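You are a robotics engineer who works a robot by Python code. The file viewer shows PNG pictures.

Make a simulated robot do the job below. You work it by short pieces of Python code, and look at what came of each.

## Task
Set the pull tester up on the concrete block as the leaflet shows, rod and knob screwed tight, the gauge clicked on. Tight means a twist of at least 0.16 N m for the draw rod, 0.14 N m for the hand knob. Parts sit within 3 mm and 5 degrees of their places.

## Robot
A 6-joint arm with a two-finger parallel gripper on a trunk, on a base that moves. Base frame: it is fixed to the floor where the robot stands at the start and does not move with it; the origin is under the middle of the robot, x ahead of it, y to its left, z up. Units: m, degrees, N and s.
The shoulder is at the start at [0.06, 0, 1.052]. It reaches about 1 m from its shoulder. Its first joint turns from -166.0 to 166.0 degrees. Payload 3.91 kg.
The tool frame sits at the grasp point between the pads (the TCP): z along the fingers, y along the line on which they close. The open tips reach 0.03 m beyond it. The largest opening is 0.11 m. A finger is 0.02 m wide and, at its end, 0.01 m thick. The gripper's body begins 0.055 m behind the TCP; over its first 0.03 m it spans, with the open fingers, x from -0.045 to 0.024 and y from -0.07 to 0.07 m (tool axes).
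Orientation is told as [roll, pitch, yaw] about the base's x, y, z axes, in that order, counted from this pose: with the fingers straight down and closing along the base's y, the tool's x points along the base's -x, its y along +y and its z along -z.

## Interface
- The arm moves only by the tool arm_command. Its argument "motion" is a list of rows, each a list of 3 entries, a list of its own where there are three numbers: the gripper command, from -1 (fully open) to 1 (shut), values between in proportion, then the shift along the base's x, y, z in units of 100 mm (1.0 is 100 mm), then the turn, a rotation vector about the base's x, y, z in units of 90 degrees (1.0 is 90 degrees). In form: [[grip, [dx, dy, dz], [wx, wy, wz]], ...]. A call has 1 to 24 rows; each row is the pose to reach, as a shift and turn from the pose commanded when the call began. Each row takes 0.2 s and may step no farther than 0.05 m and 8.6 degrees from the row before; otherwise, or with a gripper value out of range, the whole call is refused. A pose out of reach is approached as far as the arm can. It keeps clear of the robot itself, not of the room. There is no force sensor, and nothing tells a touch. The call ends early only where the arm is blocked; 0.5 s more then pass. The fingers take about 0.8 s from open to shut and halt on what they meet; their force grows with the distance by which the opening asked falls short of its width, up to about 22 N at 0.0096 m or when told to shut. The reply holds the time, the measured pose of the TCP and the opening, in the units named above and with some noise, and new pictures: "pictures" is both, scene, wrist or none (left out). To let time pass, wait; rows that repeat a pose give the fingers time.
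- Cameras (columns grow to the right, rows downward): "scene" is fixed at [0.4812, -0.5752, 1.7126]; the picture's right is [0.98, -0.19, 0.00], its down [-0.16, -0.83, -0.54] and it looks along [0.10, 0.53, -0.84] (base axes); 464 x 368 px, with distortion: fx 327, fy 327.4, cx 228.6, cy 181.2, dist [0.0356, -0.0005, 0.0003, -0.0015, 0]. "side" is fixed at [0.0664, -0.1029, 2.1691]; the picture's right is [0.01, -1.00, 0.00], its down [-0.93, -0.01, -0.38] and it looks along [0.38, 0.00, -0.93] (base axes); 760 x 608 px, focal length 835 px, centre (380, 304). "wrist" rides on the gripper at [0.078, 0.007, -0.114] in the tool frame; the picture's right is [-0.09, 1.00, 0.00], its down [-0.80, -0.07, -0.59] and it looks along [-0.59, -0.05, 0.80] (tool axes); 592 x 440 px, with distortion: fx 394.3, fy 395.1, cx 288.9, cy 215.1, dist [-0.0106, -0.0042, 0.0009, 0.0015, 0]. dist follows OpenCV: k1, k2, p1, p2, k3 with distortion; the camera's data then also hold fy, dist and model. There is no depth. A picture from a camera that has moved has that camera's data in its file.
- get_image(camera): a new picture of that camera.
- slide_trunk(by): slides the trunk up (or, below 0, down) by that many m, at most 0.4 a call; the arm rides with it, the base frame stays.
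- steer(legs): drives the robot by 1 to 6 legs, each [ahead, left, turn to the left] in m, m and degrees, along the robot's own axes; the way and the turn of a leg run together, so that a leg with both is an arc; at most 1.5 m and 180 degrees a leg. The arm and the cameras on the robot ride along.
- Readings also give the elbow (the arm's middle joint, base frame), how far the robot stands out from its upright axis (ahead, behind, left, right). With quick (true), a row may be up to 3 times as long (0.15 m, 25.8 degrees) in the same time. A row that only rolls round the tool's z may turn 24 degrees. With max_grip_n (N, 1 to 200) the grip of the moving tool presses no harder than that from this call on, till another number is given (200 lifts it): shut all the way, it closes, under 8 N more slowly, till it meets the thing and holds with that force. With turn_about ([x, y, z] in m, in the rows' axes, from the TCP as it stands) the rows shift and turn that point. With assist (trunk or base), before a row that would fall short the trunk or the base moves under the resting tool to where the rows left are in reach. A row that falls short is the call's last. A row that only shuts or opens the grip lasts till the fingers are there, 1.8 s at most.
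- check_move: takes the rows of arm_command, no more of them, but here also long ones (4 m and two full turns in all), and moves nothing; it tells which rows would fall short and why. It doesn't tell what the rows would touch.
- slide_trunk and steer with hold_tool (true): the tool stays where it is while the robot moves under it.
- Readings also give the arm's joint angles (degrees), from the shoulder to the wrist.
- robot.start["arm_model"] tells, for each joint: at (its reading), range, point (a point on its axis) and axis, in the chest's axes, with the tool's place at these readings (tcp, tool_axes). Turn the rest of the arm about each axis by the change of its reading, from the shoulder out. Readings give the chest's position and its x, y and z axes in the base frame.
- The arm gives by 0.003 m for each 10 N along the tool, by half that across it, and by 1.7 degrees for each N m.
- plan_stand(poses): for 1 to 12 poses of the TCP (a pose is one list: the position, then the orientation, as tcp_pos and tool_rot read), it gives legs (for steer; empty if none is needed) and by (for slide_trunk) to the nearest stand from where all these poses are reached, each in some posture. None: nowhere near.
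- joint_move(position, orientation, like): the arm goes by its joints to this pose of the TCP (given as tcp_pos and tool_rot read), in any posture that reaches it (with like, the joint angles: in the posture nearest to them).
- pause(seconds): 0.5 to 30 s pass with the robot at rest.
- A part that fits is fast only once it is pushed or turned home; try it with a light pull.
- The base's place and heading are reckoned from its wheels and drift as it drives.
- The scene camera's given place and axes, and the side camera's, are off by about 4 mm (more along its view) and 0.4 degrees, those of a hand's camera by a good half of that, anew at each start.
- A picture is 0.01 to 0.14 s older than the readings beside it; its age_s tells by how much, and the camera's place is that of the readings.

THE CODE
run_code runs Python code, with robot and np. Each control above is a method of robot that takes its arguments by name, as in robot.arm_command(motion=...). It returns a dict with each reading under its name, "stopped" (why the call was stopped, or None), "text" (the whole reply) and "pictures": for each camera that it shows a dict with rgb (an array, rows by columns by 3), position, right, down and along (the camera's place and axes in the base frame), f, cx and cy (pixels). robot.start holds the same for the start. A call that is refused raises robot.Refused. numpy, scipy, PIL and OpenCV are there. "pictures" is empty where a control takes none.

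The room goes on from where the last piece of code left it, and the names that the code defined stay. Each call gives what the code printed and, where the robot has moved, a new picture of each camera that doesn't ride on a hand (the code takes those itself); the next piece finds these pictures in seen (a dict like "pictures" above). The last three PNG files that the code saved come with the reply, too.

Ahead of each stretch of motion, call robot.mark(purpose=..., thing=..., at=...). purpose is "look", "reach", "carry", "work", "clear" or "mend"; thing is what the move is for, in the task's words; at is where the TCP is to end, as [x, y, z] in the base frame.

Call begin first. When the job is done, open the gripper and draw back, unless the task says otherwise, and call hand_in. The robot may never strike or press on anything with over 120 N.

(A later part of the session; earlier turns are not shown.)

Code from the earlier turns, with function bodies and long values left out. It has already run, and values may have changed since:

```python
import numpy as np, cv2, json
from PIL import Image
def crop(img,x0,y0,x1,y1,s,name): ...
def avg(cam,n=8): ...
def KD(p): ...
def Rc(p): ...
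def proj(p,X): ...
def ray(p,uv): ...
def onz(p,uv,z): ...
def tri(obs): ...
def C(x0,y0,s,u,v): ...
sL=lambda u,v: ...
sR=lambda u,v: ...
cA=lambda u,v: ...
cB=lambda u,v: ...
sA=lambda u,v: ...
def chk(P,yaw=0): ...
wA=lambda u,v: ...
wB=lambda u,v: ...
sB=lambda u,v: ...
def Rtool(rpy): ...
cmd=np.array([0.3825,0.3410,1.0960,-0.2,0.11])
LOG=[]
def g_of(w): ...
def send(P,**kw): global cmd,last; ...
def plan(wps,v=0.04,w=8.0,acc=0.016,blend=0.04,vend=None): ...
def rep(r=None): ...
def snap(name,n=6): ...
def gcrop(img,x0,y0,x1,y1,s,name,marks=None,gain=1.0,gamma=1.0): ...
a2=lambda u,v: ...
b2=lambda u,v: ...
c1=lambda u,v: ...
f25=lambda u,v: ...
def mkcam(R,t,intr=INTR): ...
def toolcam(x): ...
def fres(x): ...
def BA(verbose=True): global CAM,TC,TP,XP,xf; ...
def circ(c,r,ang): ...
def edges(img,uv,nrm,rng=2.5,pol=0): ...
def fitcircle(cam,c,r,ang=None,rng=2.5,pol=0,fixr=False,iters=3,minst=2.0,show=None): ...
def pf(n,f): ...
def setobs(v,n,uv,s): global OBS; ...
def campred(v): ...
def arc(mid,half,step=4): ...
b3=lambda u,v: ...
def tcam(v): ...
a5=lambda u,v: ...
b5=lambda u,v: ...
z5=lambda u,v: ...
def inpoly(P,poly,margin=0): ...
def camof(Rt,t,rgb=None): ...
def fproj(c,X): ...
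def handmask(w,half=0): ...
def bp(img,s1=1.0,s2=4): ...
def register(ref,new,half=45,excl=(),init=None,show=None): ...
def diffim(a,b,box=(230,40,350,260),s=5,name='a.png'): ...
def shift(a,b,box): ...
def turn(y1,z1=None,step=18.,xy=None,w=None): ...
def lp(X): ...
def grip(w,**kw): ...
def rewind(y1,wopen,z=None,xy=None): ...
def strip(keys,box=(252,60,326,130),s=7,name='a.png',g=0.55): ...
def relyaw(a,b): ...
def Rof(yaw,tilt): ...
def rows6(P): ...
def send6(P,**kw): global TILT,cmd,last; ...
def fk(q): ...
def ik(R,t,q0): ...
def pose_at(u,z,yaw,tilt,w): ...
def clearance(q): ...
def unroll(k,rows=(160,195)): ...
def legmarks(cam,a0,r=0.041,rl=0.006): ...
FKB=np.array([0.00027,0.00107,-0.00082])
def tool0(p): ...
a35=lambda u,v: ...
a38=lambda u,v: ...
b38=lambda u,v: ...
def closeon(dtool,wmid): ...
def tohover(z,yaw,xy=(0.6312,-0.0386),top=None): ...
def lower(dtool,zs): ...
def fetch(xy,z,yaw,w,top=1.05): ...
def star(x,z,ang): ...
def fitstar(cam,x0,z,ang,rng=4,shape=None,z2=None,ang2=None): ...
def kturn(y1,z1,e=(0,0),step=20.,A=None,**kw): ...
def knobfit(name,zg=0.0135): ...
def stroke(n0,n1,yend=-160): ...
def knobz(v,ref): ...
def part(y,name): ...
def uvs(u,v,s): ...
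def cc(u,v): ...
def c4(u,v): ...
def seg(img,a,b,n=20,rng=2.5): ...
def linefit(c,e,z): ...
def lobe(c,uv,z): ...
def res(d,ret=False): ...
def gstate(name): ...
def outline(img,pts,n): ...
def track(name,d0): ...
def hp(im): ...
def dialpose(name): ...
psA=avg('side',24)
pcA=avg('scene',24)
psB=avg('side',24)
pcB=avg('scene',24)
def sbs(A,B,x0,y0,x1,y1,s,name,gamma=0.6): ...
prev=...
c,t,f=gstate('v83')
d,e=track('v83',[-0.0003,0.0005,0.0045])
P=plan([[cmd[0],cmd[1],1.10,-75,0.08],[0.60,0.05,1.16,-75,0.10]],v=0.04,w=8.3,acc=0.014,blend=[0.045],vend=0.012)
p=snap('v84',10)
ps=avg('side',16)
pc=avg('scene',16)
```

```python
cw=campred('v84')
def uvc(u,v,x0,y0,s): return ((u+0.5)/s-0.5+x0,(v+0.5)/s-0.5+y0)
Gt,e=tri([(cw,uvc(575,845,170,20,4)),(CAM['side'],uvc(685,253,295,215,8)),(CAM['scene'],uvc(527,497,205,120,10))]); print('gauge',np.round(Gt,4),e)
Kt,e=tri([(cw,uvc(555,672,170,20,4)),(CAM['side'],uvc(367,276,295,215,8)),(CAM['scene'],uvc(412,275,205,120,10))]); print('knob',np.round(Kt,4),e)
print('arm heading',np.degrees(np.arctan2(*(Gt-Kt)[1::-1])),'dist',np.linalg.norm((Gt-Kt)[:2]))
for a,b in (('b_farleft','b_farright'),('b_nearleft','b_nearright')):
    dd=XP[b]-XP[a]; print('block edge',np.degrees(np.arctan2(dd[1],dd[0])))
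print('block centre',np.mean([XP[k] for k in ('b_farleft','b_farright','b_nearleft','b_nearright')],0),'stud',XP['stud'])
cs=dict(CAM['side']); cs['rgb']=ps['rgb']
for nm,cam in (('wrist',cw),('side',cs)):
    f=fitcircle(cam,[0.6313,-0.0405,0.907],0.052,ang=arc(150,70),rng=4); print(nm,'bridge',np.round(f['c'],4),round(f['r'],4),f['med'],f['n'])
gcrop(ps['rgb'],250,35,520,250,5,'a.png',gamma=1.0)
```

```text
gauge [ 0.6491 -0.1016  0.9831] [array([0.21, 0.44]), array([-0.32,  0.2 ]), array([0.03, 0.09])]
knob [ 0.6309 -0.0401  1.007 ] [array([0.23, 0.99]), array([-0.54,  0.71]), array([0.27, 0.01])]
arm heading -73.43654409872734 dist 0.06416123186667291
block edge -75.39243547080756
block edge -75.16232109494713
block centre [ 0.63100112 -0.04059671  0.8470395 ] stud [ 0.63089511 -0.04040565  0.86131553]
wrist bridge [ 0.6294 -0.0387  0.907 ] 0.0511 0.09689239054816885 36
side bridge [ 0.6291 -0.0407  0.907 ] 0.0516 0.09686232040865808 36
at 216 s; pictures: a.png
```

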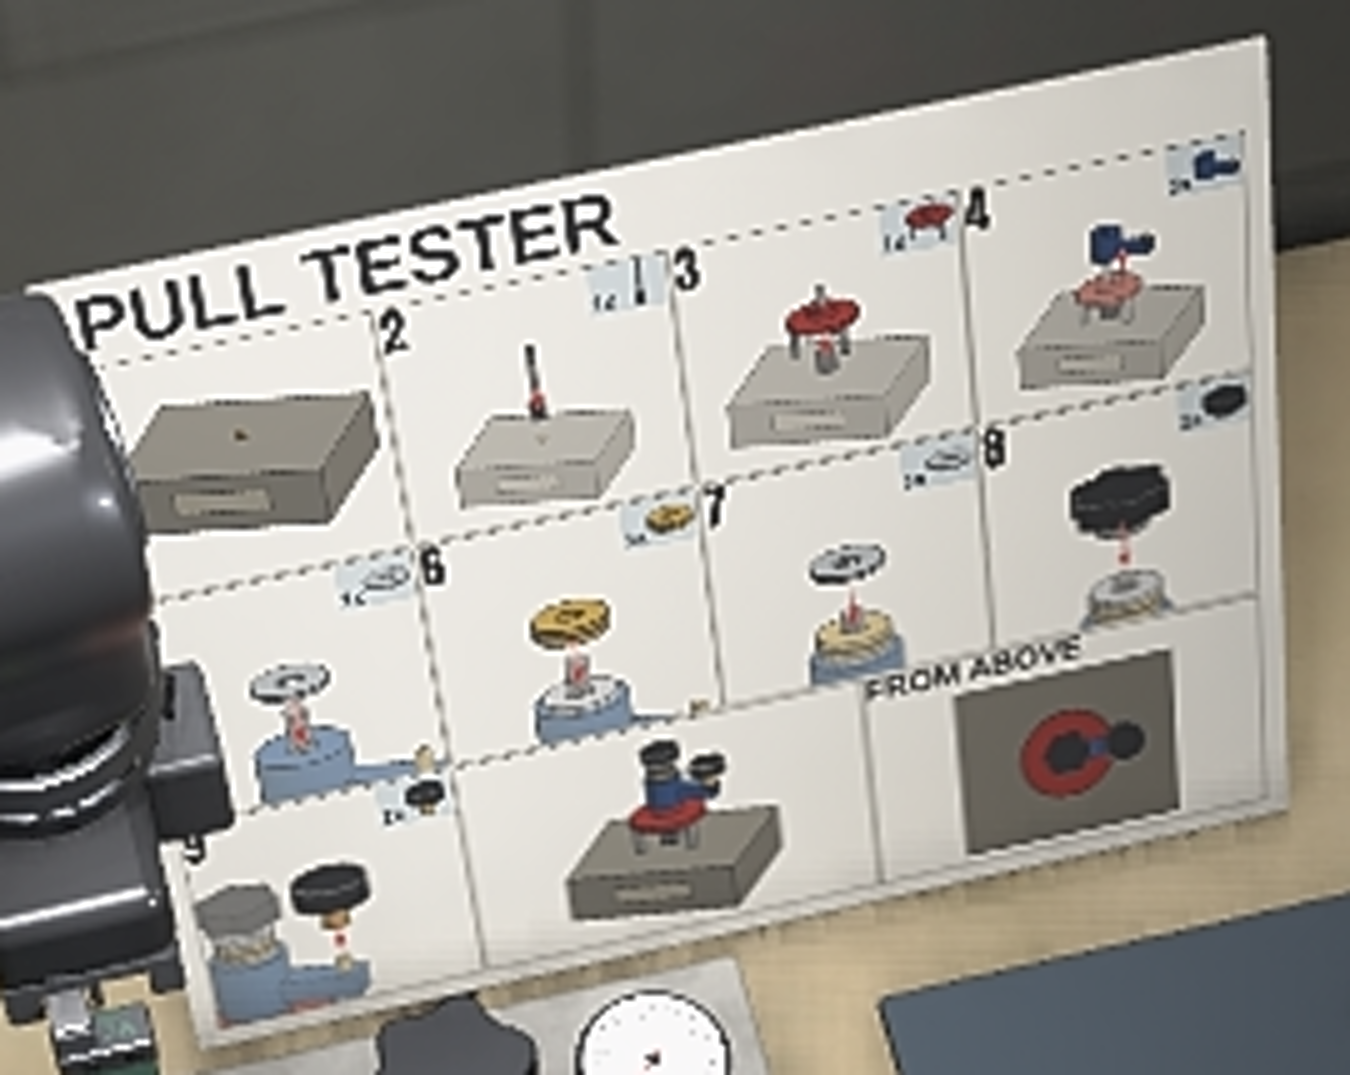

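```python
def seg2(cam,a,b,n=60,rng=3):
    a=np.array(uvc(*a,170,20,4)); b=np.array(uvc(*b,170,20,4)); uv=np.linspace(a,b,n); d=(b-a)/np.linalg.norm(b-a)
    # colour edge: grey concrete against the tan table
    im=cam['rgb'].astype(float); ch=np.clip(128+3*(im[...,0]-im[...,2]),0,255).astype(np.uint8); ch=np.dstack([ch]*3)
    e,st=edges(ch,uv,np.tile([d[1],-d[0]],(n,1)),rng,0); return e[st>2]
eL=seg2(cw,(110,10),(256,715)); eR=seg2(cw,(907,10),(862,680))
mL,dL=linefit(cw,eL,0.8465); mR,dR=linefit(cw,eR,0.8465)
dL*=np.sign(-dL[1]); dR*=np.sign(-dR[1]); dm=(dL+dR)/np.linalg.norm(dL+dR); nm_=np.array([-dm[1],dm[0]]); mid=(mL+mR)/2
print('edges',np.degrees(np.arctan2(dL[1],dL[0])),np.degrees(np.arctan2(dR[1],dR[0])),'width',(mR-mL)@nm_,len(eL),len(eR))
fg=fitcircle(cw,[*Gt[:2],0.982],0.0222,ang=arc(-75,120),rng=2.5); print('gauge',np.round(fg['c'],4),fg['r'],fg['med'],'off midline mm %.2f'%((fg['c'][:2]-mid)@nm_*1000))
fb=fitcircle(cw,[0.6305,-0.0405,0.903],0.052,ang=arc(105,115),rng=3); print('bridge',np.round(fb['c'],4),fb['r'],fb['med'],'off midline mm %.2f'%((fb['c'][:2]-mid)@nm_*1000))
print('knob off midline mm %.2f'%((onz(cw,uvc(555,672,170,20,4),1.006)[:2]-mid)@nm_*1000),'camera off midline',(cw['position'][:2]-mid)@nm_)
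gcrop(cw['rgb'],170,20,410,260,4,'a.png',gamma=0.9,marks=[eL,eR,fg['e'],fb['e']])
```

```text
edges -75.19069388198845 -75.33428045936166 width 0.1991304148556536 60 60
gauge [ 0.6489 -0.102   0.982 ] 0.022441516401738644 0.005395366081405749 off midline mm 2.26
bridge [ 0.6299 -0.0405  0.903 ] 0.05171350764538363 0.10295670246985125 off midline mm -0.50
knob off midline mm 0.45 camera off midline 0.0003321111101083074
at 216 s; pictures: a.png
```

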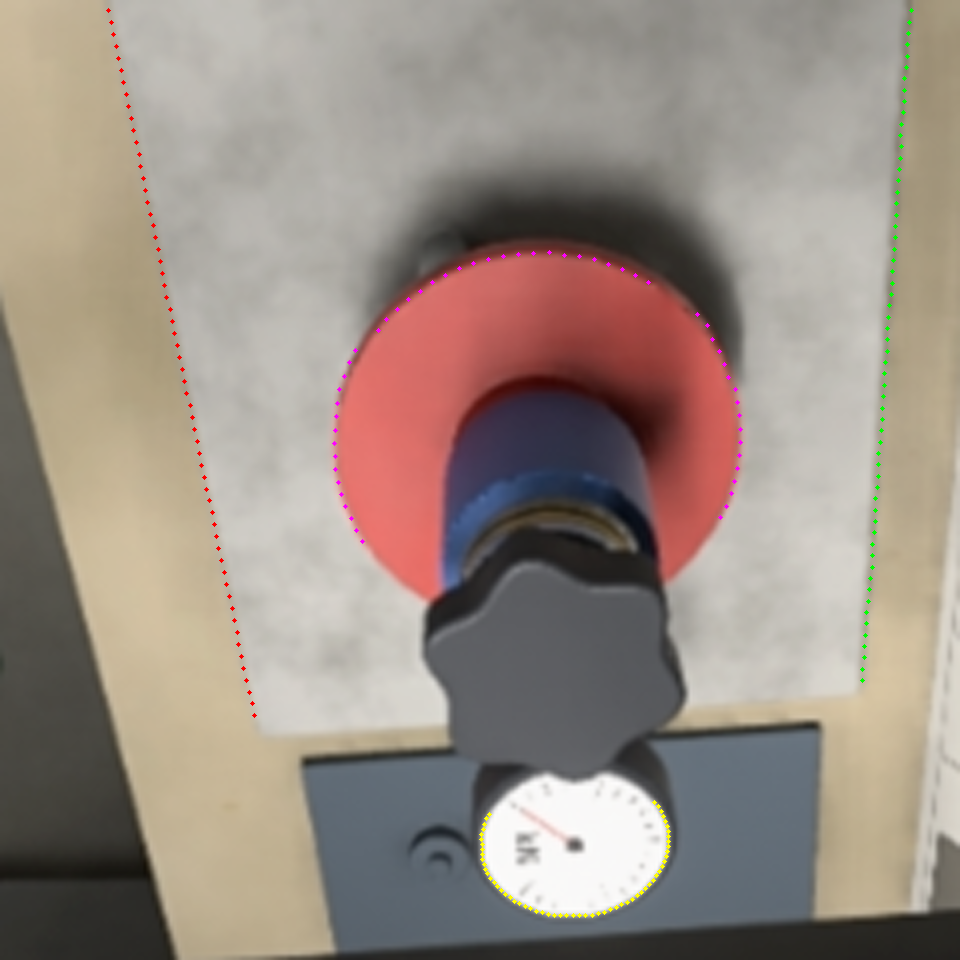

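Request:
hand_in()

```text
Handed in.
```

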